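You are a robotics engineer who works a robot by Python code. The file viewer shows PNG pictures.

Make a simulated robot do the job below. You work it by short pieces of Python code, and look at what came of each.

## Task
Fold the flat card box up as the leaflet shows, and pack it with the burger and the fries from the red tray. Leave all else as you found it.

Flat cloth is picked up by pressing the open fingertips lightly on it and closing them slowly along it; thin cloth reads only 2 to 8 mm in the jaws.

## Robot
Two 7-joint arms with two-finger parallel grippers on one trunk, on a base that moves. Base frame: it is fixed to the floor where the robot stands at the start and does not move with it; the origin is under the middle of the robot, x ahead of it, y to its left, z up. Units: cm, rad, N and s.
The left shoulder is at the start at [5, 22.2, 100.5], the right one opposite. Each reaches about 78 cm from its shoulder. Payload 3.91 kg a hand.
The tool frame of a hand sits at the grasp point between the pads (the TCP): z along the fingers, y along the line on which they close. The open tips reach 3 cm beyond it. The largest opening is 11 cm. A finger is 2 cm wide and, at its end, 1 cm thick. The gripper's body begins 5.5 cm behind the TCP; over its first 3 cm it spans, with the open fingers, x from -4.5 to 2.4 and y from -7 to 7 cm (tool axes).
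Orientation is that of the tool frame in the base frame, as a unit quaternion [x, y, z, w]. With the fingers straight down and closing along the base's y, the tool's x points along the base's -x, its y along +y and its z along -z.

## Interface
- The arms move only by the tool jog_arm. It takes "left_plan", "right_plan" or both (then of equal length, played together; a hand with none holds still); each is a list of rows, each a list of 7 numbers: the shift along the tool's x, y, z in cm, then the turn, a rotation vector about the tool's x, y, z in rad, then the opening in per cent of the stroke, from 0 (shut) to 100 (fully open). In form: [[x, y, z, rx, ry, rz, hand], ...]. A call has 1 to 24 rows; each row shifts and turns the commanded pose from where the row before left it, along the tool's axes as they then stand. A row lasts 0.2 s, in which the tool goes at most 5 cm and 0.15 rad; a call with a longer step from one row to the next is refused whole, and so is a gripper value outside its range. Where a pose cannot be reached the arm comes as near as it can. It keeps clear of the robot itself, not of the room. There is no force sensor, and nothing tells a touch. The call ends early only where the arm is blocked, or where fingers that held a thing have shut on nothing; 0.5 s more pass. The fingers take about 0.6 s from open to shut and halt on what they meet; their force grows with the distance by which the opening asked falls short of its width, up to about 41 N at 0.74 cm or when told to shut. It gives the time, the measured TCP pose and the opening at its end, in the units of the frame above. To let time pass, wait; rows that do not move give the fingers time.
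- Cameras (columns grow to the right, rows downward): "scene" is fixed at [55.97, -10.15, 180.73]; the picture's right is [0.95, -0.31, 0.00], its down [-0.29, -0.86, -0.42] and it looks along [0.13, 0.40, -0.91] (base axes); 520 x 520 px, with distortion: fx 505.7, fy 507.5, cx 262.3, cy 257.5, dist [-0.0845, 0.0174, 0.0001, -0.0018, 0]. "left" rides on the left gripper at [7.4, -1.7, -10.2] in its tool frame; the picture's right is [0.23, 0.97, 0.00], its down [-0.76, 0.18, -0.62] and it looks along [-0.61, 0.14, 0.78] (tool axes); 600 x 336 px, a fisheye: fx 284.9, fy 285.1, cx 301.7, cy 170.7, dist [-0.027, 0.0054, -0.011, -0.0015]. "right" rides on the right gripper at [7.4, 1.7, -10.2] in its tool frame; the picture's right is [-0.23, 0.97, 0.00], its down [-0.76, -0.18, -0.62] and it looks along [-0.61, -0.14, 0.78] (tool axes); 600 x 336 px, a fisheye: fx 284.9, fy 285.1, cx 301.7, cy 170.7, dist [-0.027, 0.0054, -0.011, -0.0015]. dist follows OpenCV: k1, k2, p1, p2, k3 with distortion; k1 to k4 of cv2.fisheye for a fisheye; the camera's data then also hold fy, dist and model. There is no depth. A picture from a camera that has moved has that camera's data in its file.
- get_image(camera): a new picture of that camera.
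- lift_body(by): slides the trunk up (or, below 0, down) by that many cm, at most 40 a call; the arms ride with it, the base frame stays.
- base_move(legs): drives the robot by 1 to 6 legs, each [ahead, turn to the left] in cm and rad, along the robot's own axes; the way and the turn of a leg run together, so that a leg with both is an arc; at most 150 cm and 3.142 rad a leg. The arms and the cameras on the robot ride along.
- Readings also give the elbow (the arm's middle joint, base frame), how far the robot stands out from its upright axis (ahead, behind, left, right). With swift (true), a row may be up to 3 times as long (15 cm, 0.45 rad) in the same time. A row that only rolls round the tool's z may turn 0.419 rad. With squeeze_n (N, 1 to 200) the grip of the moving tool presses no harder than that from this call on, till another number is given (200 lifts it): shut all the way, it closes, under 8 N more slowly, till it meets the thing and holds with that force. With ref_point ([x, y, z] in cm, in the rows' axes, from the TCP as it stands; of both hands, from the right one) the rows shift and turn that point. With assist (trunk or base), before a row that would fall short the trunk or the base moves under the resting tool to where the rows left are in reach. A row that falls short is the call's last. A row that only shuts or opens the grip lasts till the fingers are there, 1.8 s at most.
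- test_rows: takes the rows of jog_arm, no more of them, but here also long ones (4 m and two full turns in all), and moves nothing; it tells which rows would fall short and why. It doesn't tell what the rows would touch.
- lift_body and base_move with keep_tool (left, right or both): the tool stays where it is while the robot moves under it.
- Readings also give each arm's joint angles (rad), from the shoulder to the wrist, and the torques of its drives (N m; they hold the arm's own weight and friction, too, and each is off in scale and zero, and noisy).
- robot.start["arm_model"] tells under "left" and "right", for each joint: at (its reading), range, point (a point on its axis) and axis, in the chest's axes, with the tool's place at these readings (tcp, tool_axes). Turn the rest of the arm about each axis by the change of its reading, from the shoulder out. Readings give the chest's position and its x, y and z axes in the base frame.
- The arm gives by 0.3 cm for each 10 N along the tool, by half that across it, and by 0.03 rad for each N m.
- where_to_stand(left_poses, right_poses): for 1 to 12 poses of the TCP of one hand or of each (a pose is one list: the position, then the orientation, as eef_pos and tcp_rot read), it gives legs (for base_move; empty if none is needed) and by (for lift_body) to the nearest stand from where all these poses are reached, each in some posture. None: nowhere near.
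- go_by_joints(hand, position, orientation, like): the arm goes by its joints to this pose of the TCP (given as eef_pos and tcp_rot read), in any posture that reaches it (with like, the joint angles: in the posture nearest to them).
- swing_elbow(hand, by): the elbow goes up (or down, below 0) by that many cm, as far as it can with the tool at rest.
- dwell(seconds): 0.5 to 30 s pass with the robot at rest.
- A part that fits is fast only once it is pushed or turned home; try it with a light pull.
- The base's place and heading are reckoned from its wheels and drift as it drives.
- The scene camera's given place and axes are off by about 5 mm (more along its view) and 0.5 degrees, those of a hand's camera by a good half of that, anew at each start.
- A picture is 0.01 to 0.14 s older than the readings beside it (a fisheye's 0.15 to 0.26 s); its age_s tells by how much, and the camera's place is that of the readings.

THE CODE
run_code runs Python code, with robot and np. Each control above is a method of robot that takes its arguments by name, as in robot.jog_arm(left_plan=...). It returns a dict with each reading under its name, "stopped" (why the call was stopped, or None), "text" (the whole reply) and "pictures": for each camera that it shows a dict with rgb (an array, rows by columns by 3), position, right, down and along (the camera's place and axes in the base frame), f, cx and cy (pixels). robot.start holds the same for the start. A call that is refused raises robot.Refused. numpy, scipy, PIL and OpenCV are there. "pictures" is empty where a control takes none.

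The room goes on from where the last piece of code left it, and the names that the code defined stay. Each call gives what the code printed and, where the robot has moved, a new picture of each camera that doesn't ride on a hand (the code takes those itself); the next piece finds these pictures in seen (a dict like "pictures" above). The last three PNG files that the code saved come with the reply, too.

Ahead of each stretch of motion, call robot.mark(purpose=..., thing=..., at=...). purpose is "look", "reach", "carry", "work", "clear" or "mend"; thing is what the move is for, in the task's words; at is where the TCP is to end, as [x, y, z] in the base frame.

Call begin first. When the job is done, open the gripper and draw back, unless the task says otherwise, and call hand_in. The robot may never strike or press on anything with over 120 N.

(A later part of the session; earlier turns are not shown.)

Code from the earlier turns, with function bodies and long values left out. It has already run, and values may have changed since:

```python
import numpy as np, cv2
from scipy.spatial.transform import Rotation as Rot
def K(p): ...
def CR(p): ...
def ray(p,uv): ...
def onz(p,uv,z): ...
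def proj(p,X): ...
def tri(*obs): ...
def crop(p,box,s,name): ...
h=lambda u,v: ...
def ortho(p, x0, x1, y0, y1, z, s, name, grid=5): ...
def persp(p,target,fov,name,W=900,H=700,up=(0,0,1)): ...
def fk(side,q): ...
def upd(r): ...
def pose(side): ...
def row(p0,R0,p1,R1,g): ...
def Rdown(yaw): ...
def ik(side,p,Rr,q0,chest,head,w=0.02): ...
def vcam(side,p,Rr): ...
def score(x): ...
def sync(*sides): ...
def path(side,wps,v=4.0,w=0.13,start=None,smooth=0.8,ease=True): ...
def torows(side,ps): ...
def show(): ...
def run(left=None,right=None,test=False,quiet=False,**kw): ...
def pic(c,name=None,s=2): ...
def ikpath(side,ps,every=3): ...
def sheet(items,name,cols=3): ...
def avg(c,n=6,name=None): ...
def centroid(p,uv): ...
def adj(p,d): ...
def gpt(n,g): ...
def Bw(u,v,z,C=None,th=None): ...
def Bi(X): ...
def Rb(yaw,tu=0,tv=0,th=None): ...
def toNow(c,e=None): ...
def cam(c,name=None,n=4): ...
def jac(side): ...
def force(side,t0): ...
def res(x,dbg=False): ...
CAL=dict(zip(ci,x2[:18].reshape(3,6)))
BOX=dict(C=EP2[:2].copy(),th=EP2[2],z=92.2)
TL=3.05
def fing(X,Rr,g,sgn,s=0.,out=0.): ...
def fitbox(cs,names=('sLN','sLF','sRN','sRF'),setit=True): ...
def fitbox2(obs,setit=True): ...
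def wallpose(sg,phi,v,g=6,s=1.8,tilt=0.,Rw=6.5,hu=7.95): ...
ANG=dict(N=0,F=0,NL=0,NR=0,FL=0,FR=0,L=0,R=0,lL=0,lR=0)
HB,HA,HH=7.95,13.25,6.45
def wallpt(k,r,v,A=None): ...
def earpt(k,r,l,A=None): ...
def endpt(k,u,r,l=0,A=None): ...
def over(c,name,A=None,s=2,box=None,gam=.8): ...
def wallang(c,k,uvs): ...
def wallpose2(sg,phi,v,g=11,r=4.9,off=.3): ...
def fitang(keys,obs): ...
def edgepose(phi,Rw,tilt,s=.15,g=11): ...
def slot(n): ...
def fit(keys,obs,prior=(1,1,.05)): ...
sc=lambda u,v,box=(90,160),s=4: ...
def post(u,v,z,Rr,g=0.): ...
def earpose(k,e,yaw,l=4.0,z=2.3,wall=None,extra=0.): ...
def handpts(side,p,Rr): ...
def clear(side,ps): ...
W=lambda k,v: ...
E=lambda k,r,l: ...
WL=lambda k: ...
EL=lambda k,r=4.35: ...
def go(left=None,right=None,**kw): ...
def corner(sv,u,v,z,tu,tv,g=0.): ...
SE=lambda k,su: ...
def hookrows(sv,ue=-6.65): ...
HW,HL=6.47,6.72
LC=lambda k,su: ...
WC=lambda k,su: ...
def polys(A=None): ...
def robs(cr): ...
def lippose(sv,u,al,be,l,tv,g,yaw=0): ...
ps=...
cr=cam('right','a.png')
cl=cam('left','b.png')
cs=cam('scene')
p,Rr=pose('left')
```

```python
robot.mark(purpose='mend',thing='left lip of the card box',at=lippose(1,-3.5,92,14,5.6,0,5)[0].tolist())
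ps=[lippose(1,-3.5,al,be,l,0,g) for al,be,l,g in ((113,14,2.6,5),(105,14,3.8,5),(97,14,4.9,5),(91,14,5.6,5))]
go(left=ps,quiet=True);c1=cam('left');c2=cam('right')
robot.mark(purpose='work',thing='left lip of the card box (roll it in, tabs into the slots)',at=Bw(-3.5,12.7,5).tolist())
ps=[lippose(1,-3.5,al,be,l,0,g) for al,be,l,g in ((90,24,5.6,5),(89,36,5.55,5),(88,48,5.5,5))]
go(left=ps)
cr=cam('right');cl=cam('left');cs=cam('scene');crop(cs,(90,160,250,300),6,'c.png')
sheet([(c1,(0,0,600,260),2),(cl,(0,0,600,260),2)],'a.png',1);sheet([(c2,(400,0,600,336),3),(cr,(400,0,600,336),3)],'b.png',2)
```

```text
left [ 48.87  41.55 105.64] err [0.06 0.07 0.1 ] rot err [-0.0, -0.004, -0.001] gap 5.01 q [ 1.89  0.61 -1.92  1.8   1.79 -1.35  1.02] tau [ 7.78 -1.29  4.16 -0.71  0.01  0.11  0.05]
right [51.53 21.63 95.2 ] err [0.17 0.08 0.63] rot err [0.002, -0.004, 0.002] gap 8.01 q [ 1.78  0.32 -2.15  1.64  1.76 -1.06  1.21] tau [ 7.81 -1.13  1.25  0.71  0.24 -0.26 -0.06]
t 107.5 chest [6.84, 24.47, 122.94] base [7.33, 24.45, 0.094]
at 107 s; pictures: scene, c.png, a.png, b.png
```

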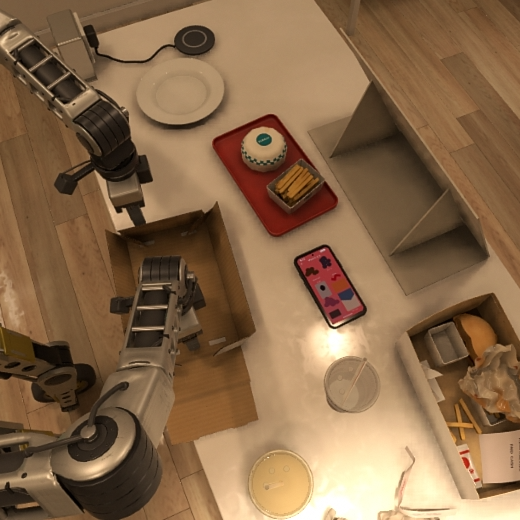

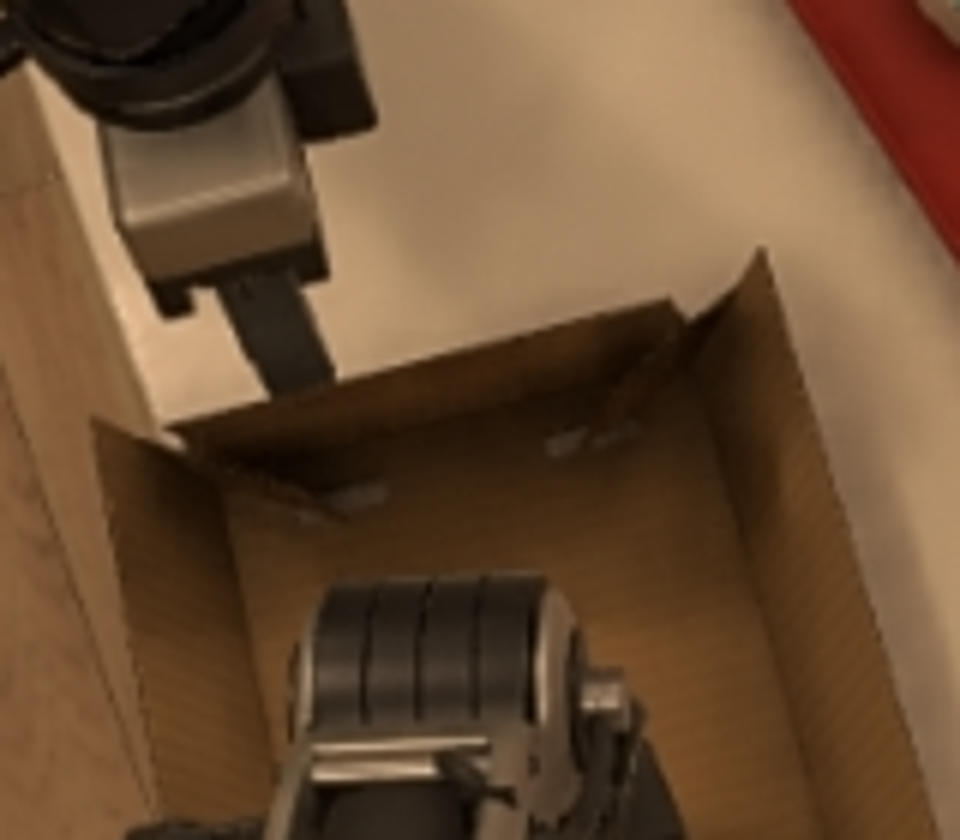

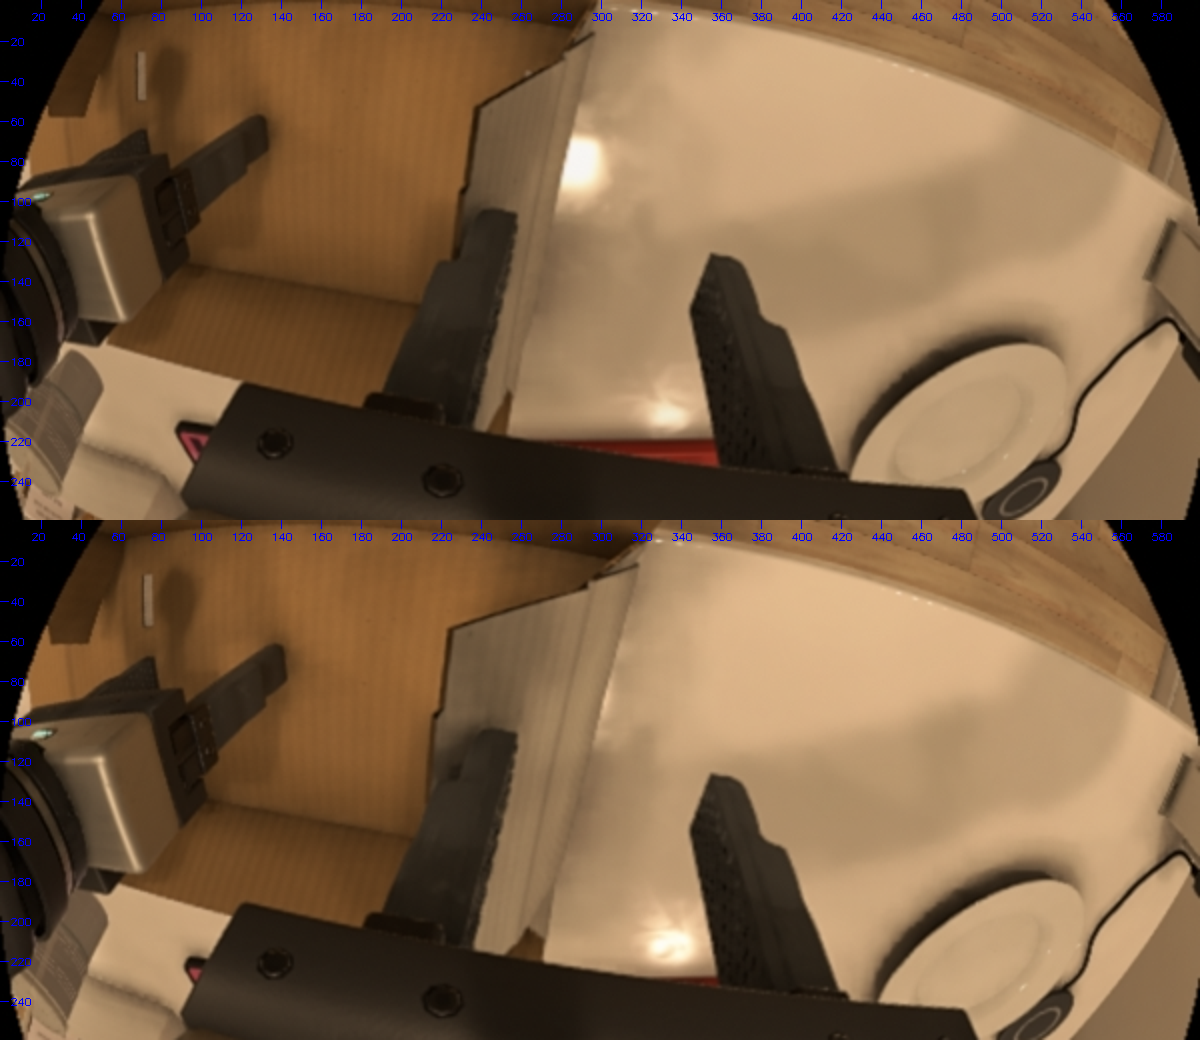

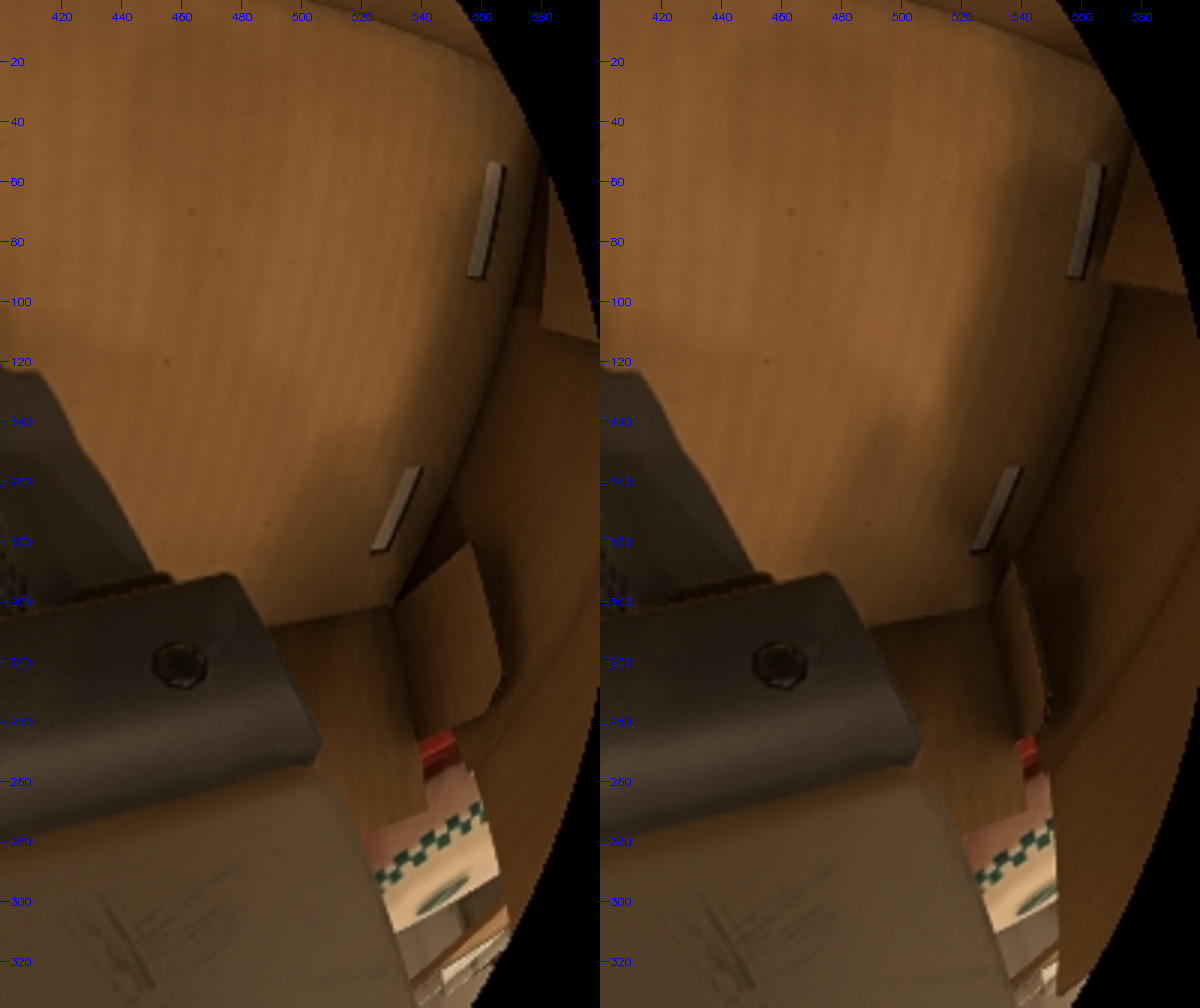

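```python
ANG.update(L=95,lL=10,NL=95,FL=95)
fit(['F','FL','L','lL'],robs(c2)+[(c2,E('FL',.3,5.85),(556.5,180.5)),(c2,W('F',1),(542,268)),(c1,LC('L',-1),(236,53)),(c1,WC('L',-1),(282.5,26))])
p,Rr=pose('left')
ANG.update(L=105,lL=20,NL=115,FL=115)
fit(['F','N','FL','NL','L','lL'],robs(cr)+[(cr,E('FL',.3,5.85),(537,187)),(cr,E('NL',.3,5.85),(566.5,91.5)),(cl,LC('L',-1),(223.5,54)),(cl,WC('L',-1),(294,30)),(cs,LC('R',1),(258,420.5)),(cs,LC('L',1),sc(668,297,s=6)),(cs,LC('L',-1),sc(163,428,s=6)),(cs,W('F',1),sc(764,245,s=6)),(cs,W('N',1),sc(92,418,s=6))])
print('corner',Bi(p+Rr.apply([0,-3.3,TL])),'apex',endpt('L',0,HW),'end',endpt('L',0,HW,HL))
print(force('left',np.array([8.3,-.5,4.1,-.6,0,0,0])))
over(cl,'a.png')
# finger outline in tool axes (x=+1 face)
cv=adj(vcam('left',np.zeros(3),Rot.identity()),CAL['left'])
for uv in [(257.5,106),(249,104),(241,105),(236,112),(229,128),(219,131),(207,160),(192,197),(183,197)]:
    d=ray(cv,uv)[0];print(uv,cv['position']+d*(.95-cv['position'][0])/d[0])
```

```text
box [52.12 28.49] -0.0191 {'F': (64.0, 1.0), 'FL': (105.3, 1.3), 'L': (94.6, 2.2), 'lL': (9.0, 2.5)} res [ 0.2 -0.5  0.1  0.3  0.1 -0.5 -0.2  0.4 -0.1 -0.3 -0.4  1.1 -0.1  0.5
  0.1 -0.6]
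box [52.15 28.56] -0.0185 {'F': (64.0, 1.0), 'N': (67.1, 1.6), 'FL': (123.6, 1.1), 'NL': (126.3, 1.3), 'L': (107.8, 1.6), 'lL': (6.3, 2.1)} res [ 0.3 -0.3 -0.1  0.3 -0.3 -0.1 -0.1  0.3  0.   0.1  0.3 -0.2 -0.3  0.6
  0.2 -0.9 -0.9 -0.4  0.  -0.1  0.1 -0.6 -0.2  1.4  0.7  0.3]
corner [-3.49  9.63 10.39] apex [ 0.   11.27  6.09] end [ 0.    8.53 12.23]
[ 1.1  -1.89 -1.71]
(257.5, 106) [ 0.95 -2.6   2.73]
(249, 104) [ 0.95 -3.05  2.78]
(241, 105) [ 0.95 -3.41  2.51]
(236, 112) [ 0.95 -3.51  1.71]
(229, 128) [ 0.95 -3.52  0.19]
(219, 131) [ 0.95 -3.87 -0.17]
(207, 160) [ 0.95 -3.84 -2.2 ]
(192, 197) [ 0.95 -3.84 -4.13]
(183, 197) [ 0.95 -4.12 -4.21]
at 107 s; pictures: a.png
```

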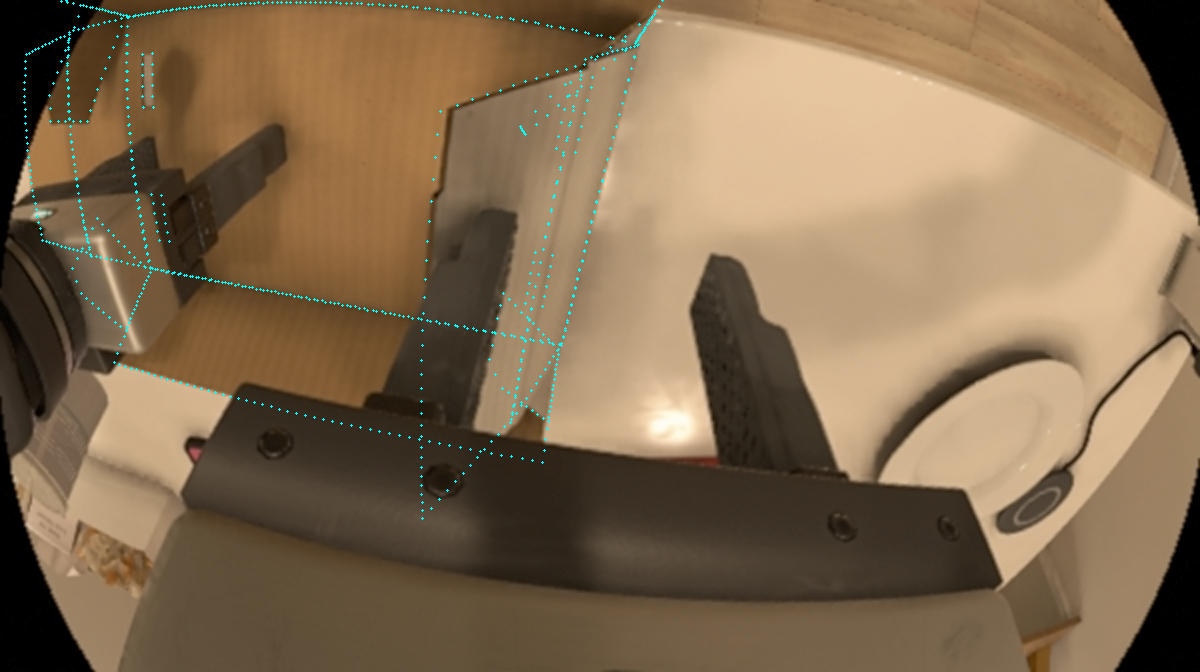

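```python
def back(sv,u,v,z,tv,g):
    Rr=Rb(0,0,-sv*tv);return (Bw(u,sv*v,z)-Rr.apply([0,-sv*(g/2+.8),TL]),Rr,g/11*100)
ps=[back(1,*x) for x in ((-3.5,10.9,11.2,0,5),(-3.5,12.5,12.0,-2,5),(-3.3,14.0,12.8,-5,4.5),(-2.5,15.2,13.9,-9,4),(-1.5,16,14.3,-12,3.5))]
robot.mark(purpose='mend',thing='left lip of the card box',at=ps[-1][0].tolist())
go(left=ps)
cr=cam('right','b.png');cl=cam('left','a.png');cs=cam('scene');crop(cs,(80,140,240,280),6,'c.png')
```

```text
left [ 51.1   46.5  109.78] err [ 0.12  0.06 -0.23] rot err [0.003, 0.002, -0.002] gap 3.49 q [ 1.98  0.59 -1.94  1.69  1.77 -1.57  0.92] tau [ 8.31 -0.69  4.16 -1.41 -0.13 -0.06  0.06]
right [51.53 21.63 95.2 ] err [0.17 0.08 0.63] rot err [0.002, -0.004, 0.002] gap 8.01 q [ 1.78  0.32 -2.15  1.64  1.76 -1.06  1.21] tau [ 7.67 -0.73  1.38  0.63  0.28 -0.21  0.  ]
t 109.0 chest [6.83, 24.48, 122.94] base [7.33, 24.45, 0.094]
at 109 s; pictures: scene, b.png, a.png, c.png
```

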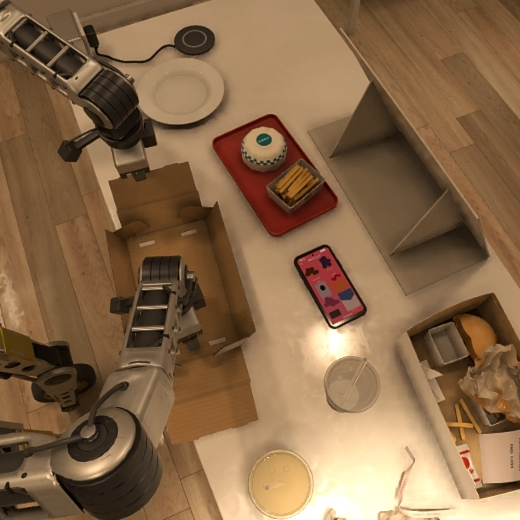

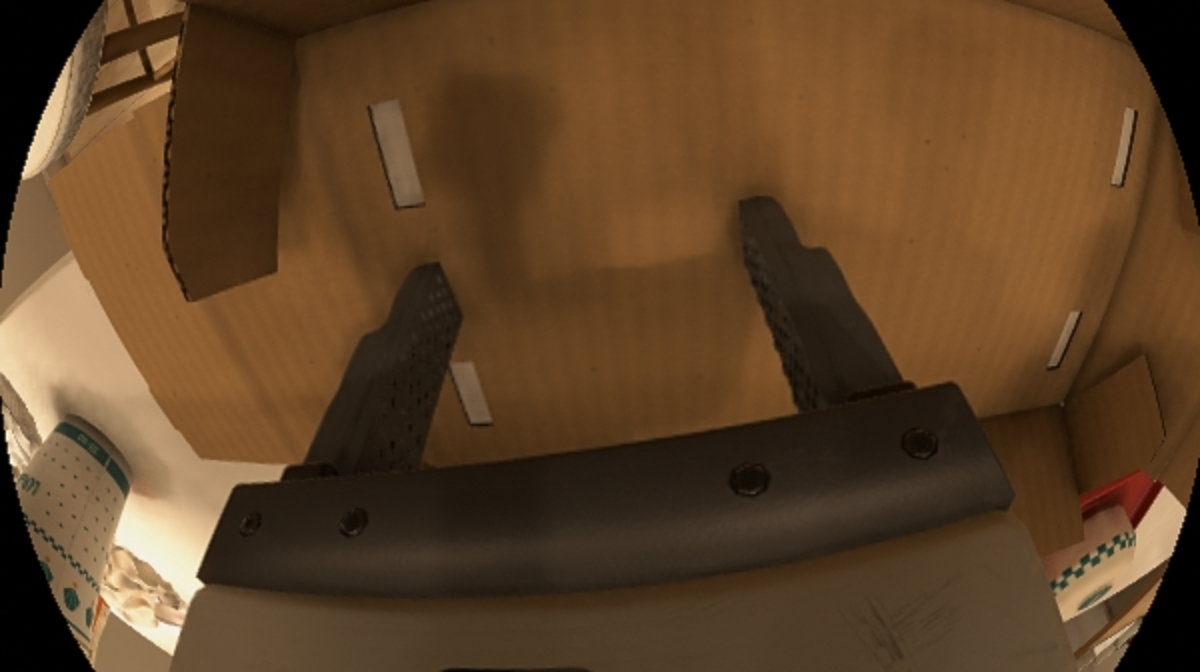

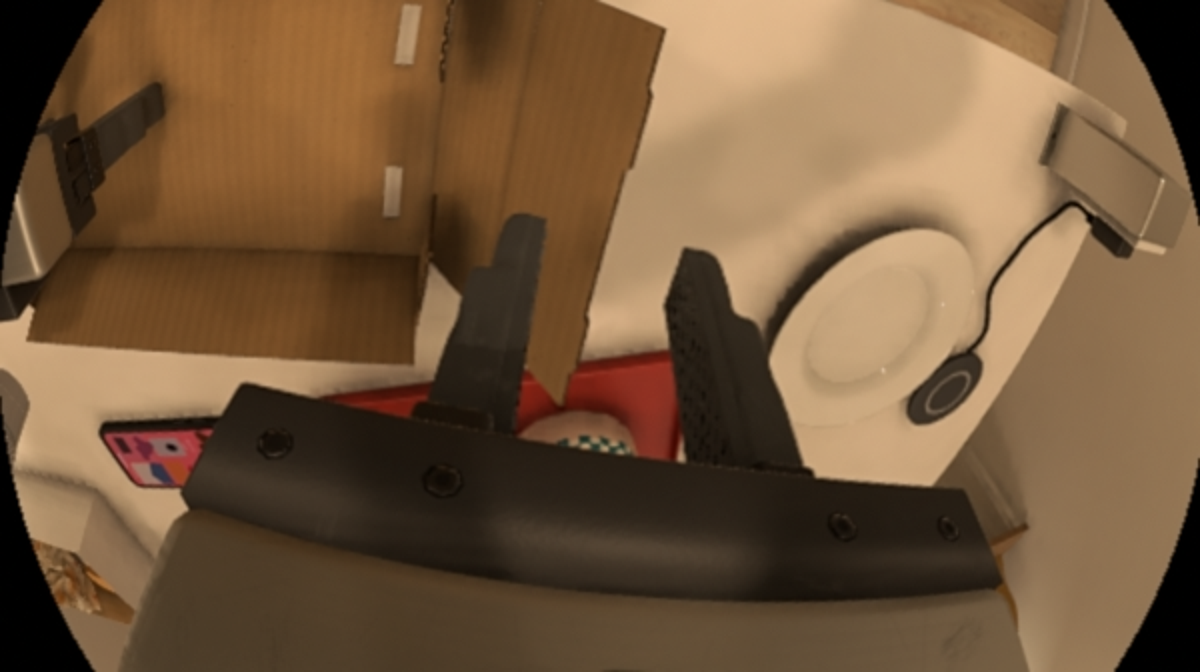

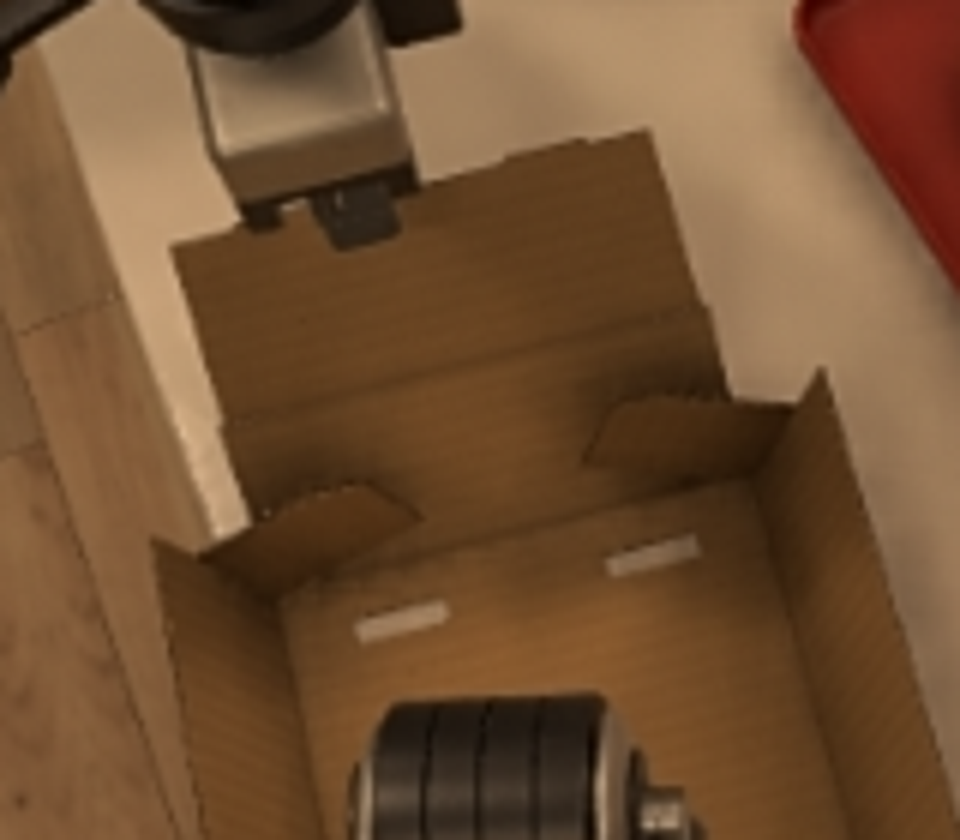

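```python
s6=lambda u,v:sc(u,v,(80,140),6)
ANG.update(L=55,lL=10,NL=80,FL=80)
fit(['F','N','FL','NL','L','lL'],robs(cr)+[(cr,E('FL',.3,5.85),h(1144,354)),(cr,W('F',1),h(1084,537)),(cl,LC('L',-1),h(666,29)),(cl,LC('L',1),h(560,408)),(cl,slot('sLN'),centroid(cl,h(408,35))),(cl,slot('sLF'),centroid(cl,h(393,191))),(cl,W('F',1),h(413,364)),(cl,W('F',-1),h(26,341)),
(cs,LC('L',1),s6(651,127)),(cs,LC('L',-1),s6(169,246)),(cs,WC('L',1),s6(709,303)),(cs,WC('L',-1),s6(218,426)),(cs,W('F',1),s6(824,365)),(cs,W('N',1),s6(152,538)),(cs,E('NL',.3,5.85),s6(421,518))])
print('apex',endpt('L',0,HW),'end',endpt('L',0,HW,HL))
```

```text
box [52.14 28.57] -0.0195 {'F': (63.9, 0.8), 'N': (66.1, 2.1), 'FL': (84.2, 2.3), 'NL': (88.5, 2.8), 'L': (59.0, 3.2), 'lL': (6.6, 5.9)} res [ 0.3 -0.6  0.1  0.2 -0.  -0.5 -0.3  0.4 -0.  -0.1 -0.3  0.8 -1.1 -0.2
  0.8 -0.8  0.1  0.1  0.4  1.5 -0.2  0.3 -0.  -0.5 -0.3  0.1  0.5 -0.5
 -0.   0.4  0.6  0.  -0.4  0.7 -0.1 -0.5 -0.2  0. ]
apex [ 0.   16.59  5.47] end [ 0.   19.36 11.59]
at 109 s; pictures: none, as the robot has not moved
```

```python
def fork(sv,u,al,be,l,tv,g,side=None):
    """inboard pad's tip beside the lip's inner face (side: its distance)"""
    k='L' if sv>0 else 'R';A={k:al,'l'+k:be};X=endpt(k,u,HW,l,A);c=np.radians(al+be);Rr=Rb(0,0,-sv*tv)
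    X=X-(g/2 if side is None else side)*np.array([0,sv*np.sin(c),-np.cos(c)])
    return (Bw(*X)-Rr.apply([0,-sv*g/2,2.9]),Rr,g/11*100)
ps=[fork(1,-.7,59,6.6,6.5,-16,2.8),fork(1,-.5,59,6.6,4.5,-19,2.0),fork(1,-.5,59,6.6,2.9,-19,1.3),fork(1,-.5,59,6.6,2.3,-17,.7,.15)]
ps+=[fork(1,-.5,al,90+tv-7-al,2.3,tv,.7,.1) for al,tv in ((57,-12),(53,-6),(49,0),(44,6),(39,12),(35,17),(32,22))]
print([Bi(p[0]).round(1).tolist() for p in ps])
robot.mark(purpose='work',thing='left lip of the card box (break its crease in)',at=ps[-1][0].tolist())
go(left=ps)
ANG.update(L=32,lL=73)
cr=cam('right','b.png');cl=cam('left');over(cl,'a.png');cs=cam('scene')
```

```text
[[-0.7, 18.5, 15.1], [-0.5, 17.5, 13.1], [-0.5, 16.9, 11.3], [-0.5, 16.9, 10.5], [-0.5, 17.2, 10.5], [-0.5, 17.6, 10.3], [-0.5, 18.0, 10.0], [-0.5, 18.5, 9.6], [-0.5, 18.9, 9.0], [-0.5, 19.2, 8.6], [-0.5, 19.5, 8.1]]
left [ 52.01  47.95 100.29] err [-0.01 -0.08 -0.02] rot err [0.001, 0.005, 0.002] gap 0.66 q [ 1.65  0.87 -1.84  1.61  1.96 -1.15  0.51] tau [8.62 0.01 4.47 0.23 0.28 0.24 0.07]
right [51.51 21.62 95.2 ] err [0.15 0.07 0.63] rot err [0.002, -0.004, -0.0] gap 8.01 q [ 1.78  0.32 -2.15  1.64  1.76 -1.06  1.21] tau [ 7.74 -0.9   1.4   0.42  0.26 -0.16  0.01]
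t 112.1 chest [6.87, 24.46, 122.89] base [7.33, 24.45, 0.094]
at 112 s; pictures: scene, b.png, a.png
```

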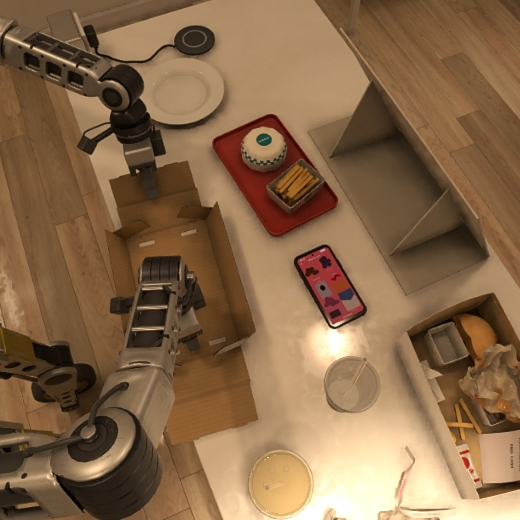

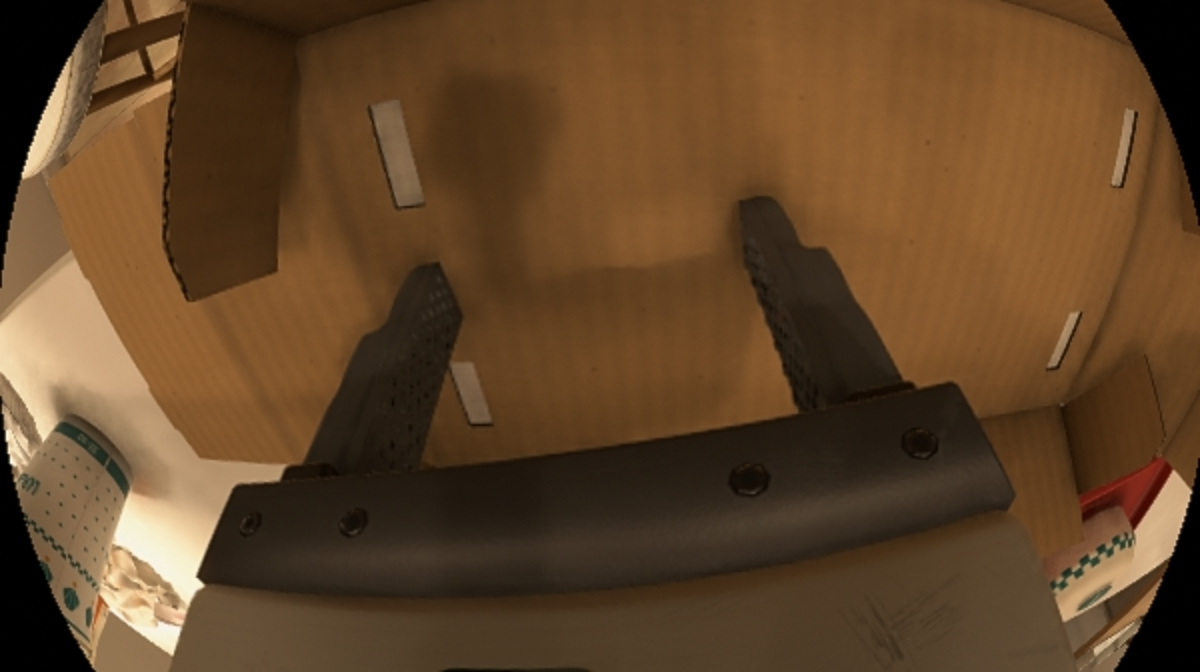

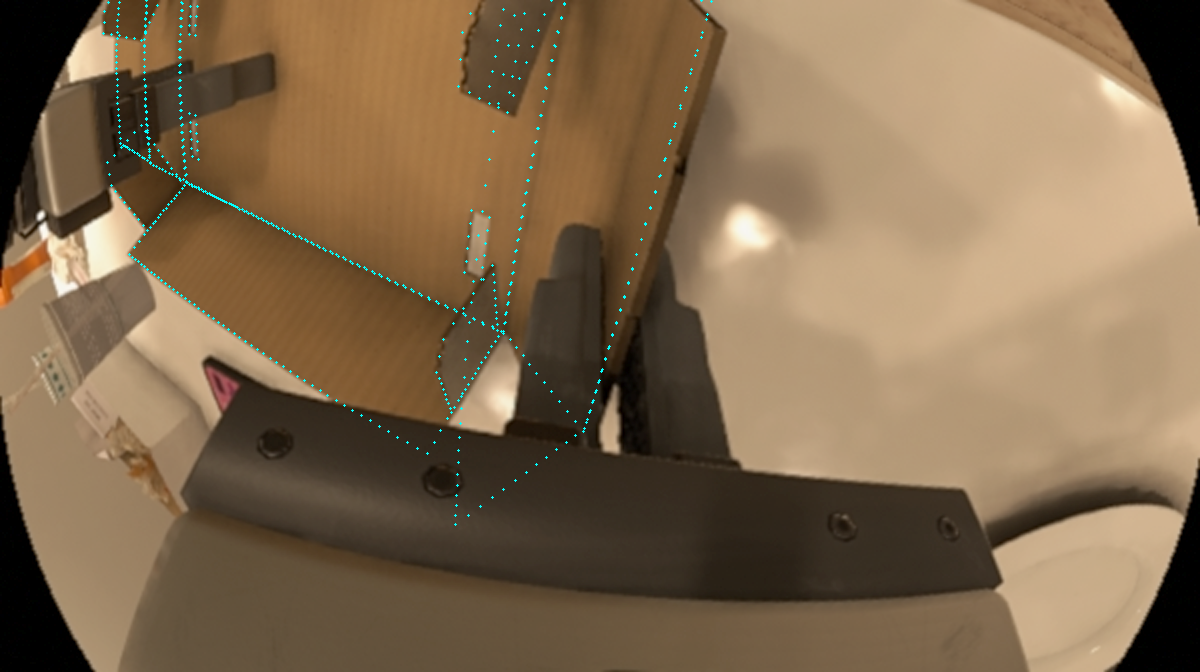

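```python
ps=[fork(1,-.5,al,90+t-7-al,2.3,-t,.7,.1) for al,t in ((37,-15),(36,-8),(35,-1),(34,6),(33,12),(32,18),(31,24))]
print([Bi(p[0]).round(1).tolist() for p in ps], Bi(ps[-1][0]+ps[-1][1].apply([0,0,-19])))
robot.mark(purpose='work',thing='left lip of the card box (break its crease in)',at=ps[-1][0].tolist())
go(left=ps)
ANG.update(L=31,lL=76)
cr=cam('right','b.png');cl=cam('left');over(cl,'a.png');cs=cam('scene')
```

```text
[[-0.5, 20.3, 8.7], [-0.5, 19.7, 8.8], [-0.5, 19.2, 8.8], [-0.5, 18.6, 8.8], [-0.5, 18.1, 8.6], [-0.5, 17.6, 8.5], [-0.5, 17.2, 8.2]] [-0.5   9.44 25.58]
left [ 51.97  45.85 100.33] err [-0.    0.1  -0.09] rot err [0.002, 0.001, -0.003] gap 0.68 q [ 1.82  0.4  -2.09  1.62  1.58 -1.51  1.05] tau [ 8.66  0.46  3.75 -1.   -0.19 -0.19 -0.06]
right [51.5  21.63 95.2 ] err [0.14 0.08 0.63] rot err [0.002, -0.004, -0.0] gap 8.0 q [ 1.78  0.32 -2.15  1.64  1.76 -1.06  1.21] tau [ 7.87 -0.85  1.41  0.55  0.27 -0.2   0.05]
t 114.1 chest [6.95, 24.51, 123.05] base [7.33, 24.45, 0.094]
at 114 s; pictures: scene, b.png, a.png
```

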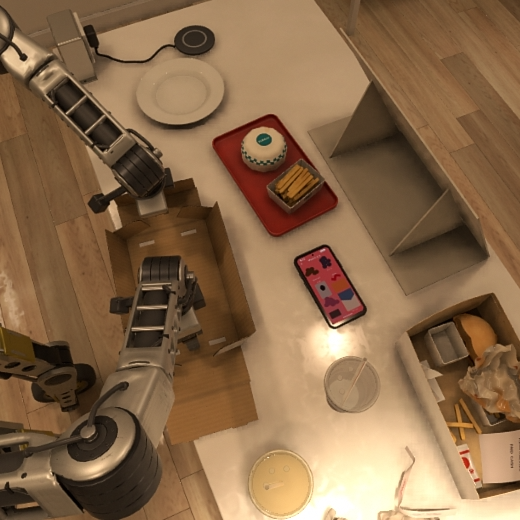

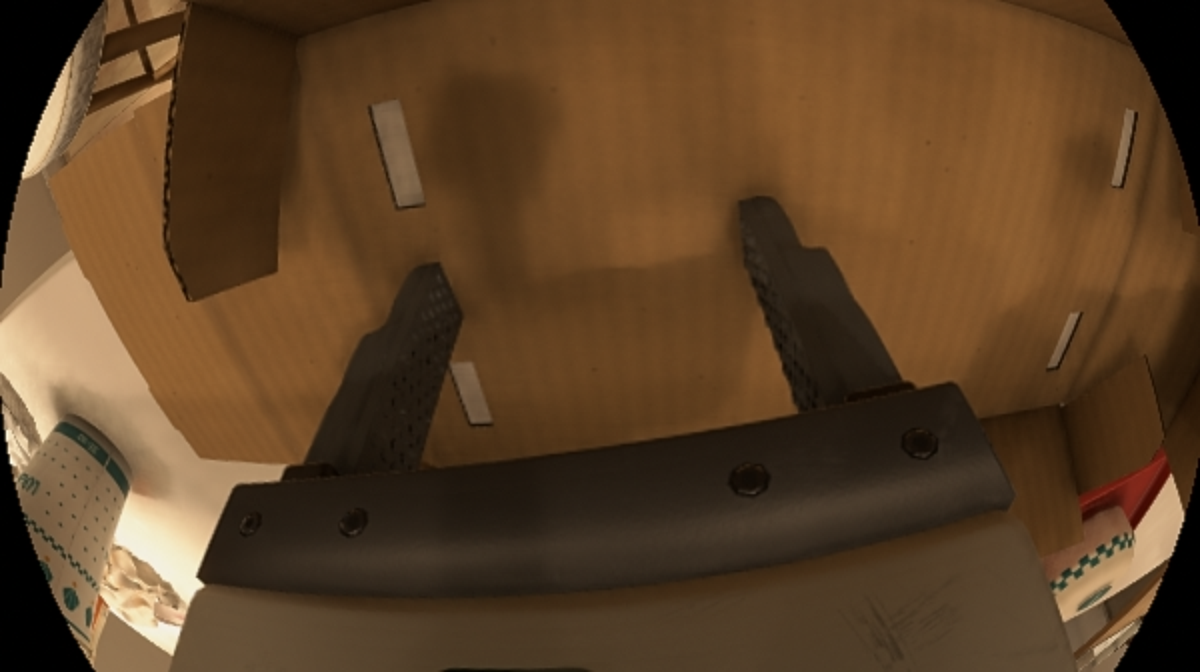

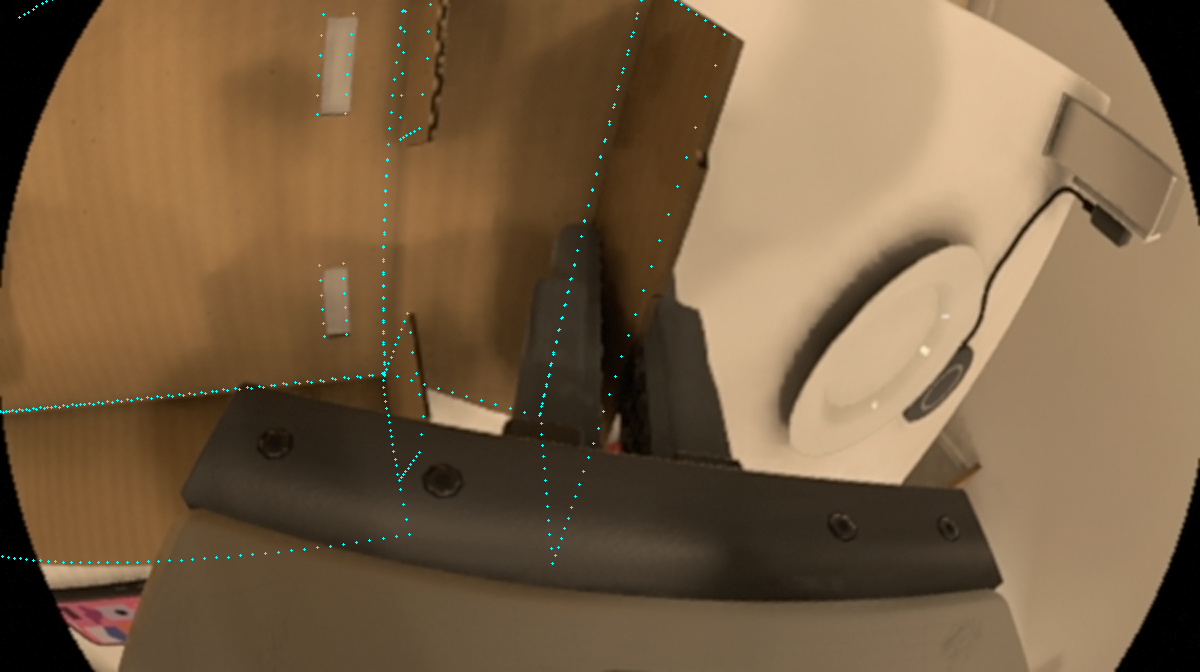

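```python
ps=[fork(1,-.5,27,86,2.3,-30,.7,.1)]*2+[fork(1,-.5,*x) for x in ((31,76,2.6,-23,1.2,.2),(35,65,3.6,-16,2,.4),(39,56,5.2,-10,2.6,.7),(42,50,7.4,-5,2.6,.9),(43,50,8.4,0,2,.9))]
go(left=ps,quiet=True);c1=cam('left','c.png')
Rz=Rb(0)
def wallpush(sg,v): return [post(sg*u,v,z,Rz) for u,z in ((12.7,4.4),(11.4,4.5),(9.9,4.7),(8.9,4.7),(8.85,4.7),(9.8,5.0),(10.7,6.3),(10.2,7.7))]
ps=path('left',[post(5,13,12,Rz),post(12.5,10,7.6,Rz)],v=3.6,smooth=.5)+wallpush(1,10)
robot.mark(purpose='mend',thing='long walls of the card box (set them upright again)',at=post(-8.9,10,4.7,Rz)[0].tolist())
ps+=path('left',[post(-11,10,7.7,Rz),post(-12.6,10,6.8,Rz)],start=ps[-1],v=4,smooth=.4)
go(left=ps,quiet=True)
ps=wallpush(-1,10)[:-1]
ps+=path('left',[post(-10.8,12,9,Rz),post(-9.5,17,13,Rz,1),post(-4,19.5,13.6,Rz,2)],start=ps[-1],v=3.4,smooth=.6)
go(left=ps)
cr=cam('right','b.png');cl=cam('left','a.png');cs=cam('scene');crop(cs,(80,140,240,280),6,'c.png')
```

```text
left [ 48.67  48.16 108.69] err [ 0.15  0.02 -0.16] rot err [-0.006, 0.004, 0.0] gap 2.09 q [ 1.97  0.79 -1.93  1.82  1.83 -1.44  0.85] tau [ 8.15 -1.39  4.29 -1.06  0.01 -0.06  0.07]
right [51.42 21.69 95.24] err [0.06 0.14 0.67] rot err [0.002, -0.004, -0.002] gap 8.01 q [ 1.78  0.32 -2.15  1.64  1.76 -1.06  1.2 ] tau [ 8.17 -0.67  1.42  0.31  0.16 -0.05  0.02]
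t 124.7 chest [6.86, 24.59, 122.93] base [7.33, 24.45, 0.094]
at 125 s; pictures: scene, b.png, a.png, c.png
```

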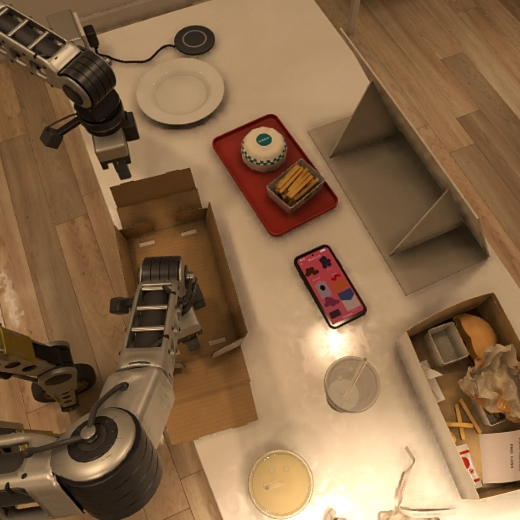

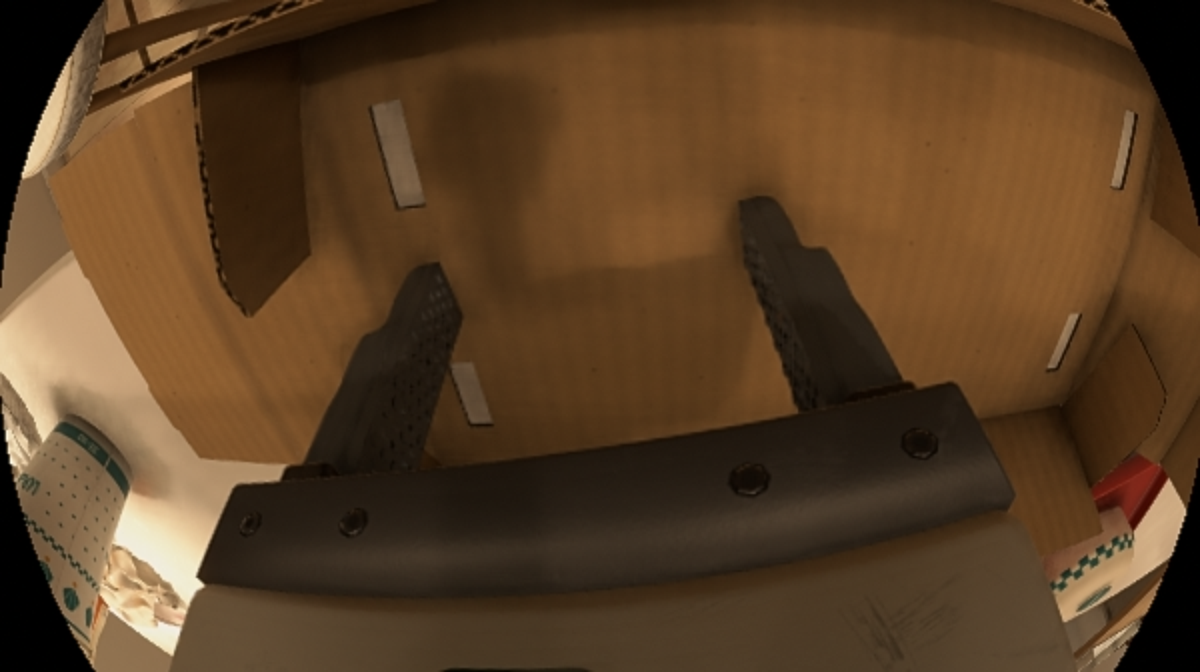

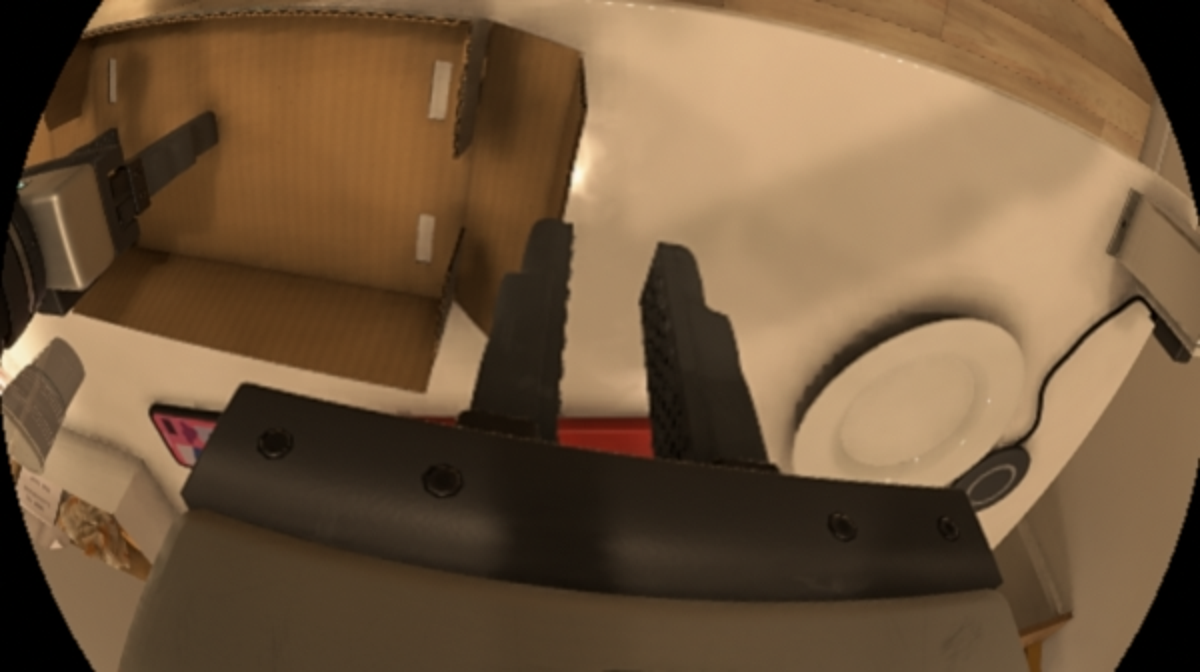

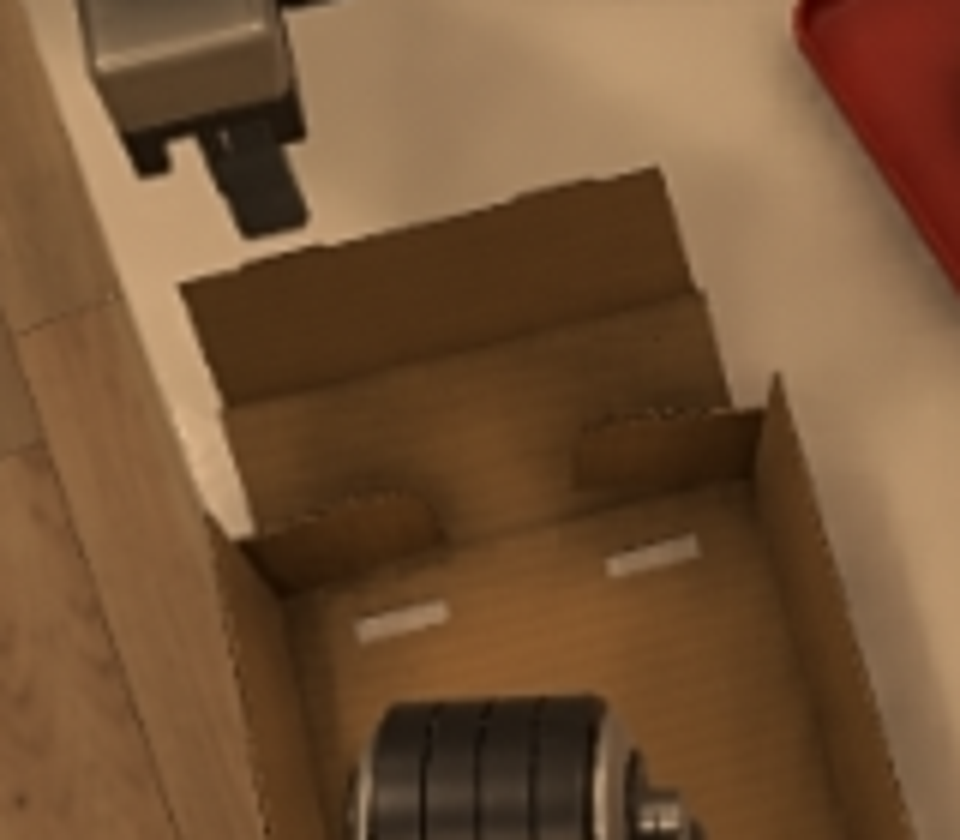

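```python
ANG.update(L=42,lL=55,NL=82,FL=82,F=76,N=82)
fit(['F','N','FL','NL','L','lL'],robs(cr)+[(cr,E('FL',.3,5.85),h(1132,322)),(cr,W('F',1),h(1102,533)),(cr,W('N',-1),h(119,85)),(cl,LC('L',-1),h(586,107)),(cl,WC('L',-1),h(581,52)),(cl,slot('sLN'),centroid(cl,h(440,90))),(cl,slot('sLF'),centroid(cl,h(425,238))),(cl,W('F',1),h(426,391)),(cl,W('F',-1),h(73,312)),(cl,E('NL',3.6,5.85),h(456,156)),
(cs,LC('L',1),s6(659,166)),(cs,LC('L',-1),s6(178,286)),(cs,WC('L',1),s6(705,290)),(cs,WC('L',-1),s6(218,410)),(cs,W('F',1),s6(778,371)),(cs,W('N',1),s6(203,512))])
print('apex',endpt('L',0,HW),'end',endpt('L',0,HW,HL))
```

```text
box [52.2  28.45] -0.0179 {'F': (77.3, 1.0), 'N': (84.6, 0.6), 'FL': (85.2, 2.3), 'NL': (87.2, 1.1), 'L': (46.2, 1.3), 'lL': (40.2, 1.9)} res [-0.5 -0.2 -0.2  0.2  0.2  0.3 -0.2  0.6  0.   1.3  0.3 -1.   0.5 -0.2
 -0.2  0.4  0.4 -0.6 -0.1 -0.5  0.5  0.6 -0.5  0.1 -0.3  0.1  0.  -0.3
 -0.3 -0.1  0.1 -0.7 -0.4  0.4  0.5  0.2 -0.6  0.3  0.9 -0. ]
apex [ 0.   17.73  4.6 ] end [ 0.   18.15 11.31]
at 125 s; pictures: none, as the robot has not moved
```

```python
ps=[back(1,-2.2,19.2,12.6,0,2.5),back(1,-.6,19.1,10.9,0,3),back(1,-.2,18.6,10.3,0,3.5)]
ps+=[lippose(1,0,al,be,l,0,g) for al,be,l,g in ((52,43,5.6,4),(60,47,5.6,4.5),(68,52,5.6,5),(76,58,5.6,5.6),(82,66,5.6,5.6),(85,76,5.6,5.6),(86,87,5.6,5.6))]
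print([Bi(p[0]).round(1).tolist() for p in ps])
robot.mark(purpose='work',thing='left lip of the card box (roll it in, tabs into the slots)',at=Bw(0,12.7,5).tolist())
go(left=ps)
ANG.update(L=86,lL=87)
cr=cam('right','b.png');cl=cam('left');over(cl,'a.png');cs=cam('scene');crop(cs,(80,140,240,280),6,'c.png')
```

```text
[[-2.2, 21.2, 15.6], [-0.6, 21.4, 14.0], [-0.2, 21.2, 13.3], [-0.0, 19.6, 13.7], [0.0, 18.0, 14.0], [0.0, 16.3, 13.9], [-0.0, 14.6, 13.4], [0.0, 13.1, 12.4], [-0.0, 12.2, 11.3], [0.0, 11.8, 10.2]]
left [ 52.35  40.18 102.36] err [-0.06 -0.02 -0.06] rot err [-0.002, 0.002, 0.002] gap 5.59 q [ 1.81  0.49 -1.96  1.62  1.78 -1.3   0.95] tau [ 8.79 -0.4   4.29 -0.96  0.    0.18 -0.01]
right [51.42 21.68 95.24] err [0.06 0.13 0.67] rot err [0.002, -0.006, -0.002] gap 8.01 q [ 1.78  0.32 -2.15  1.64  1.76 -1.06  1.2 ] tau [ 7.83 -1.19  1.48  0.19  0.18 -0.06  0.07]
t 127.1 chest [6.85, 24.59, 122.89] base [7.33, 24.45, 0.094]
at 127 s; pictures: scene, b.png, a.png, c.png
```

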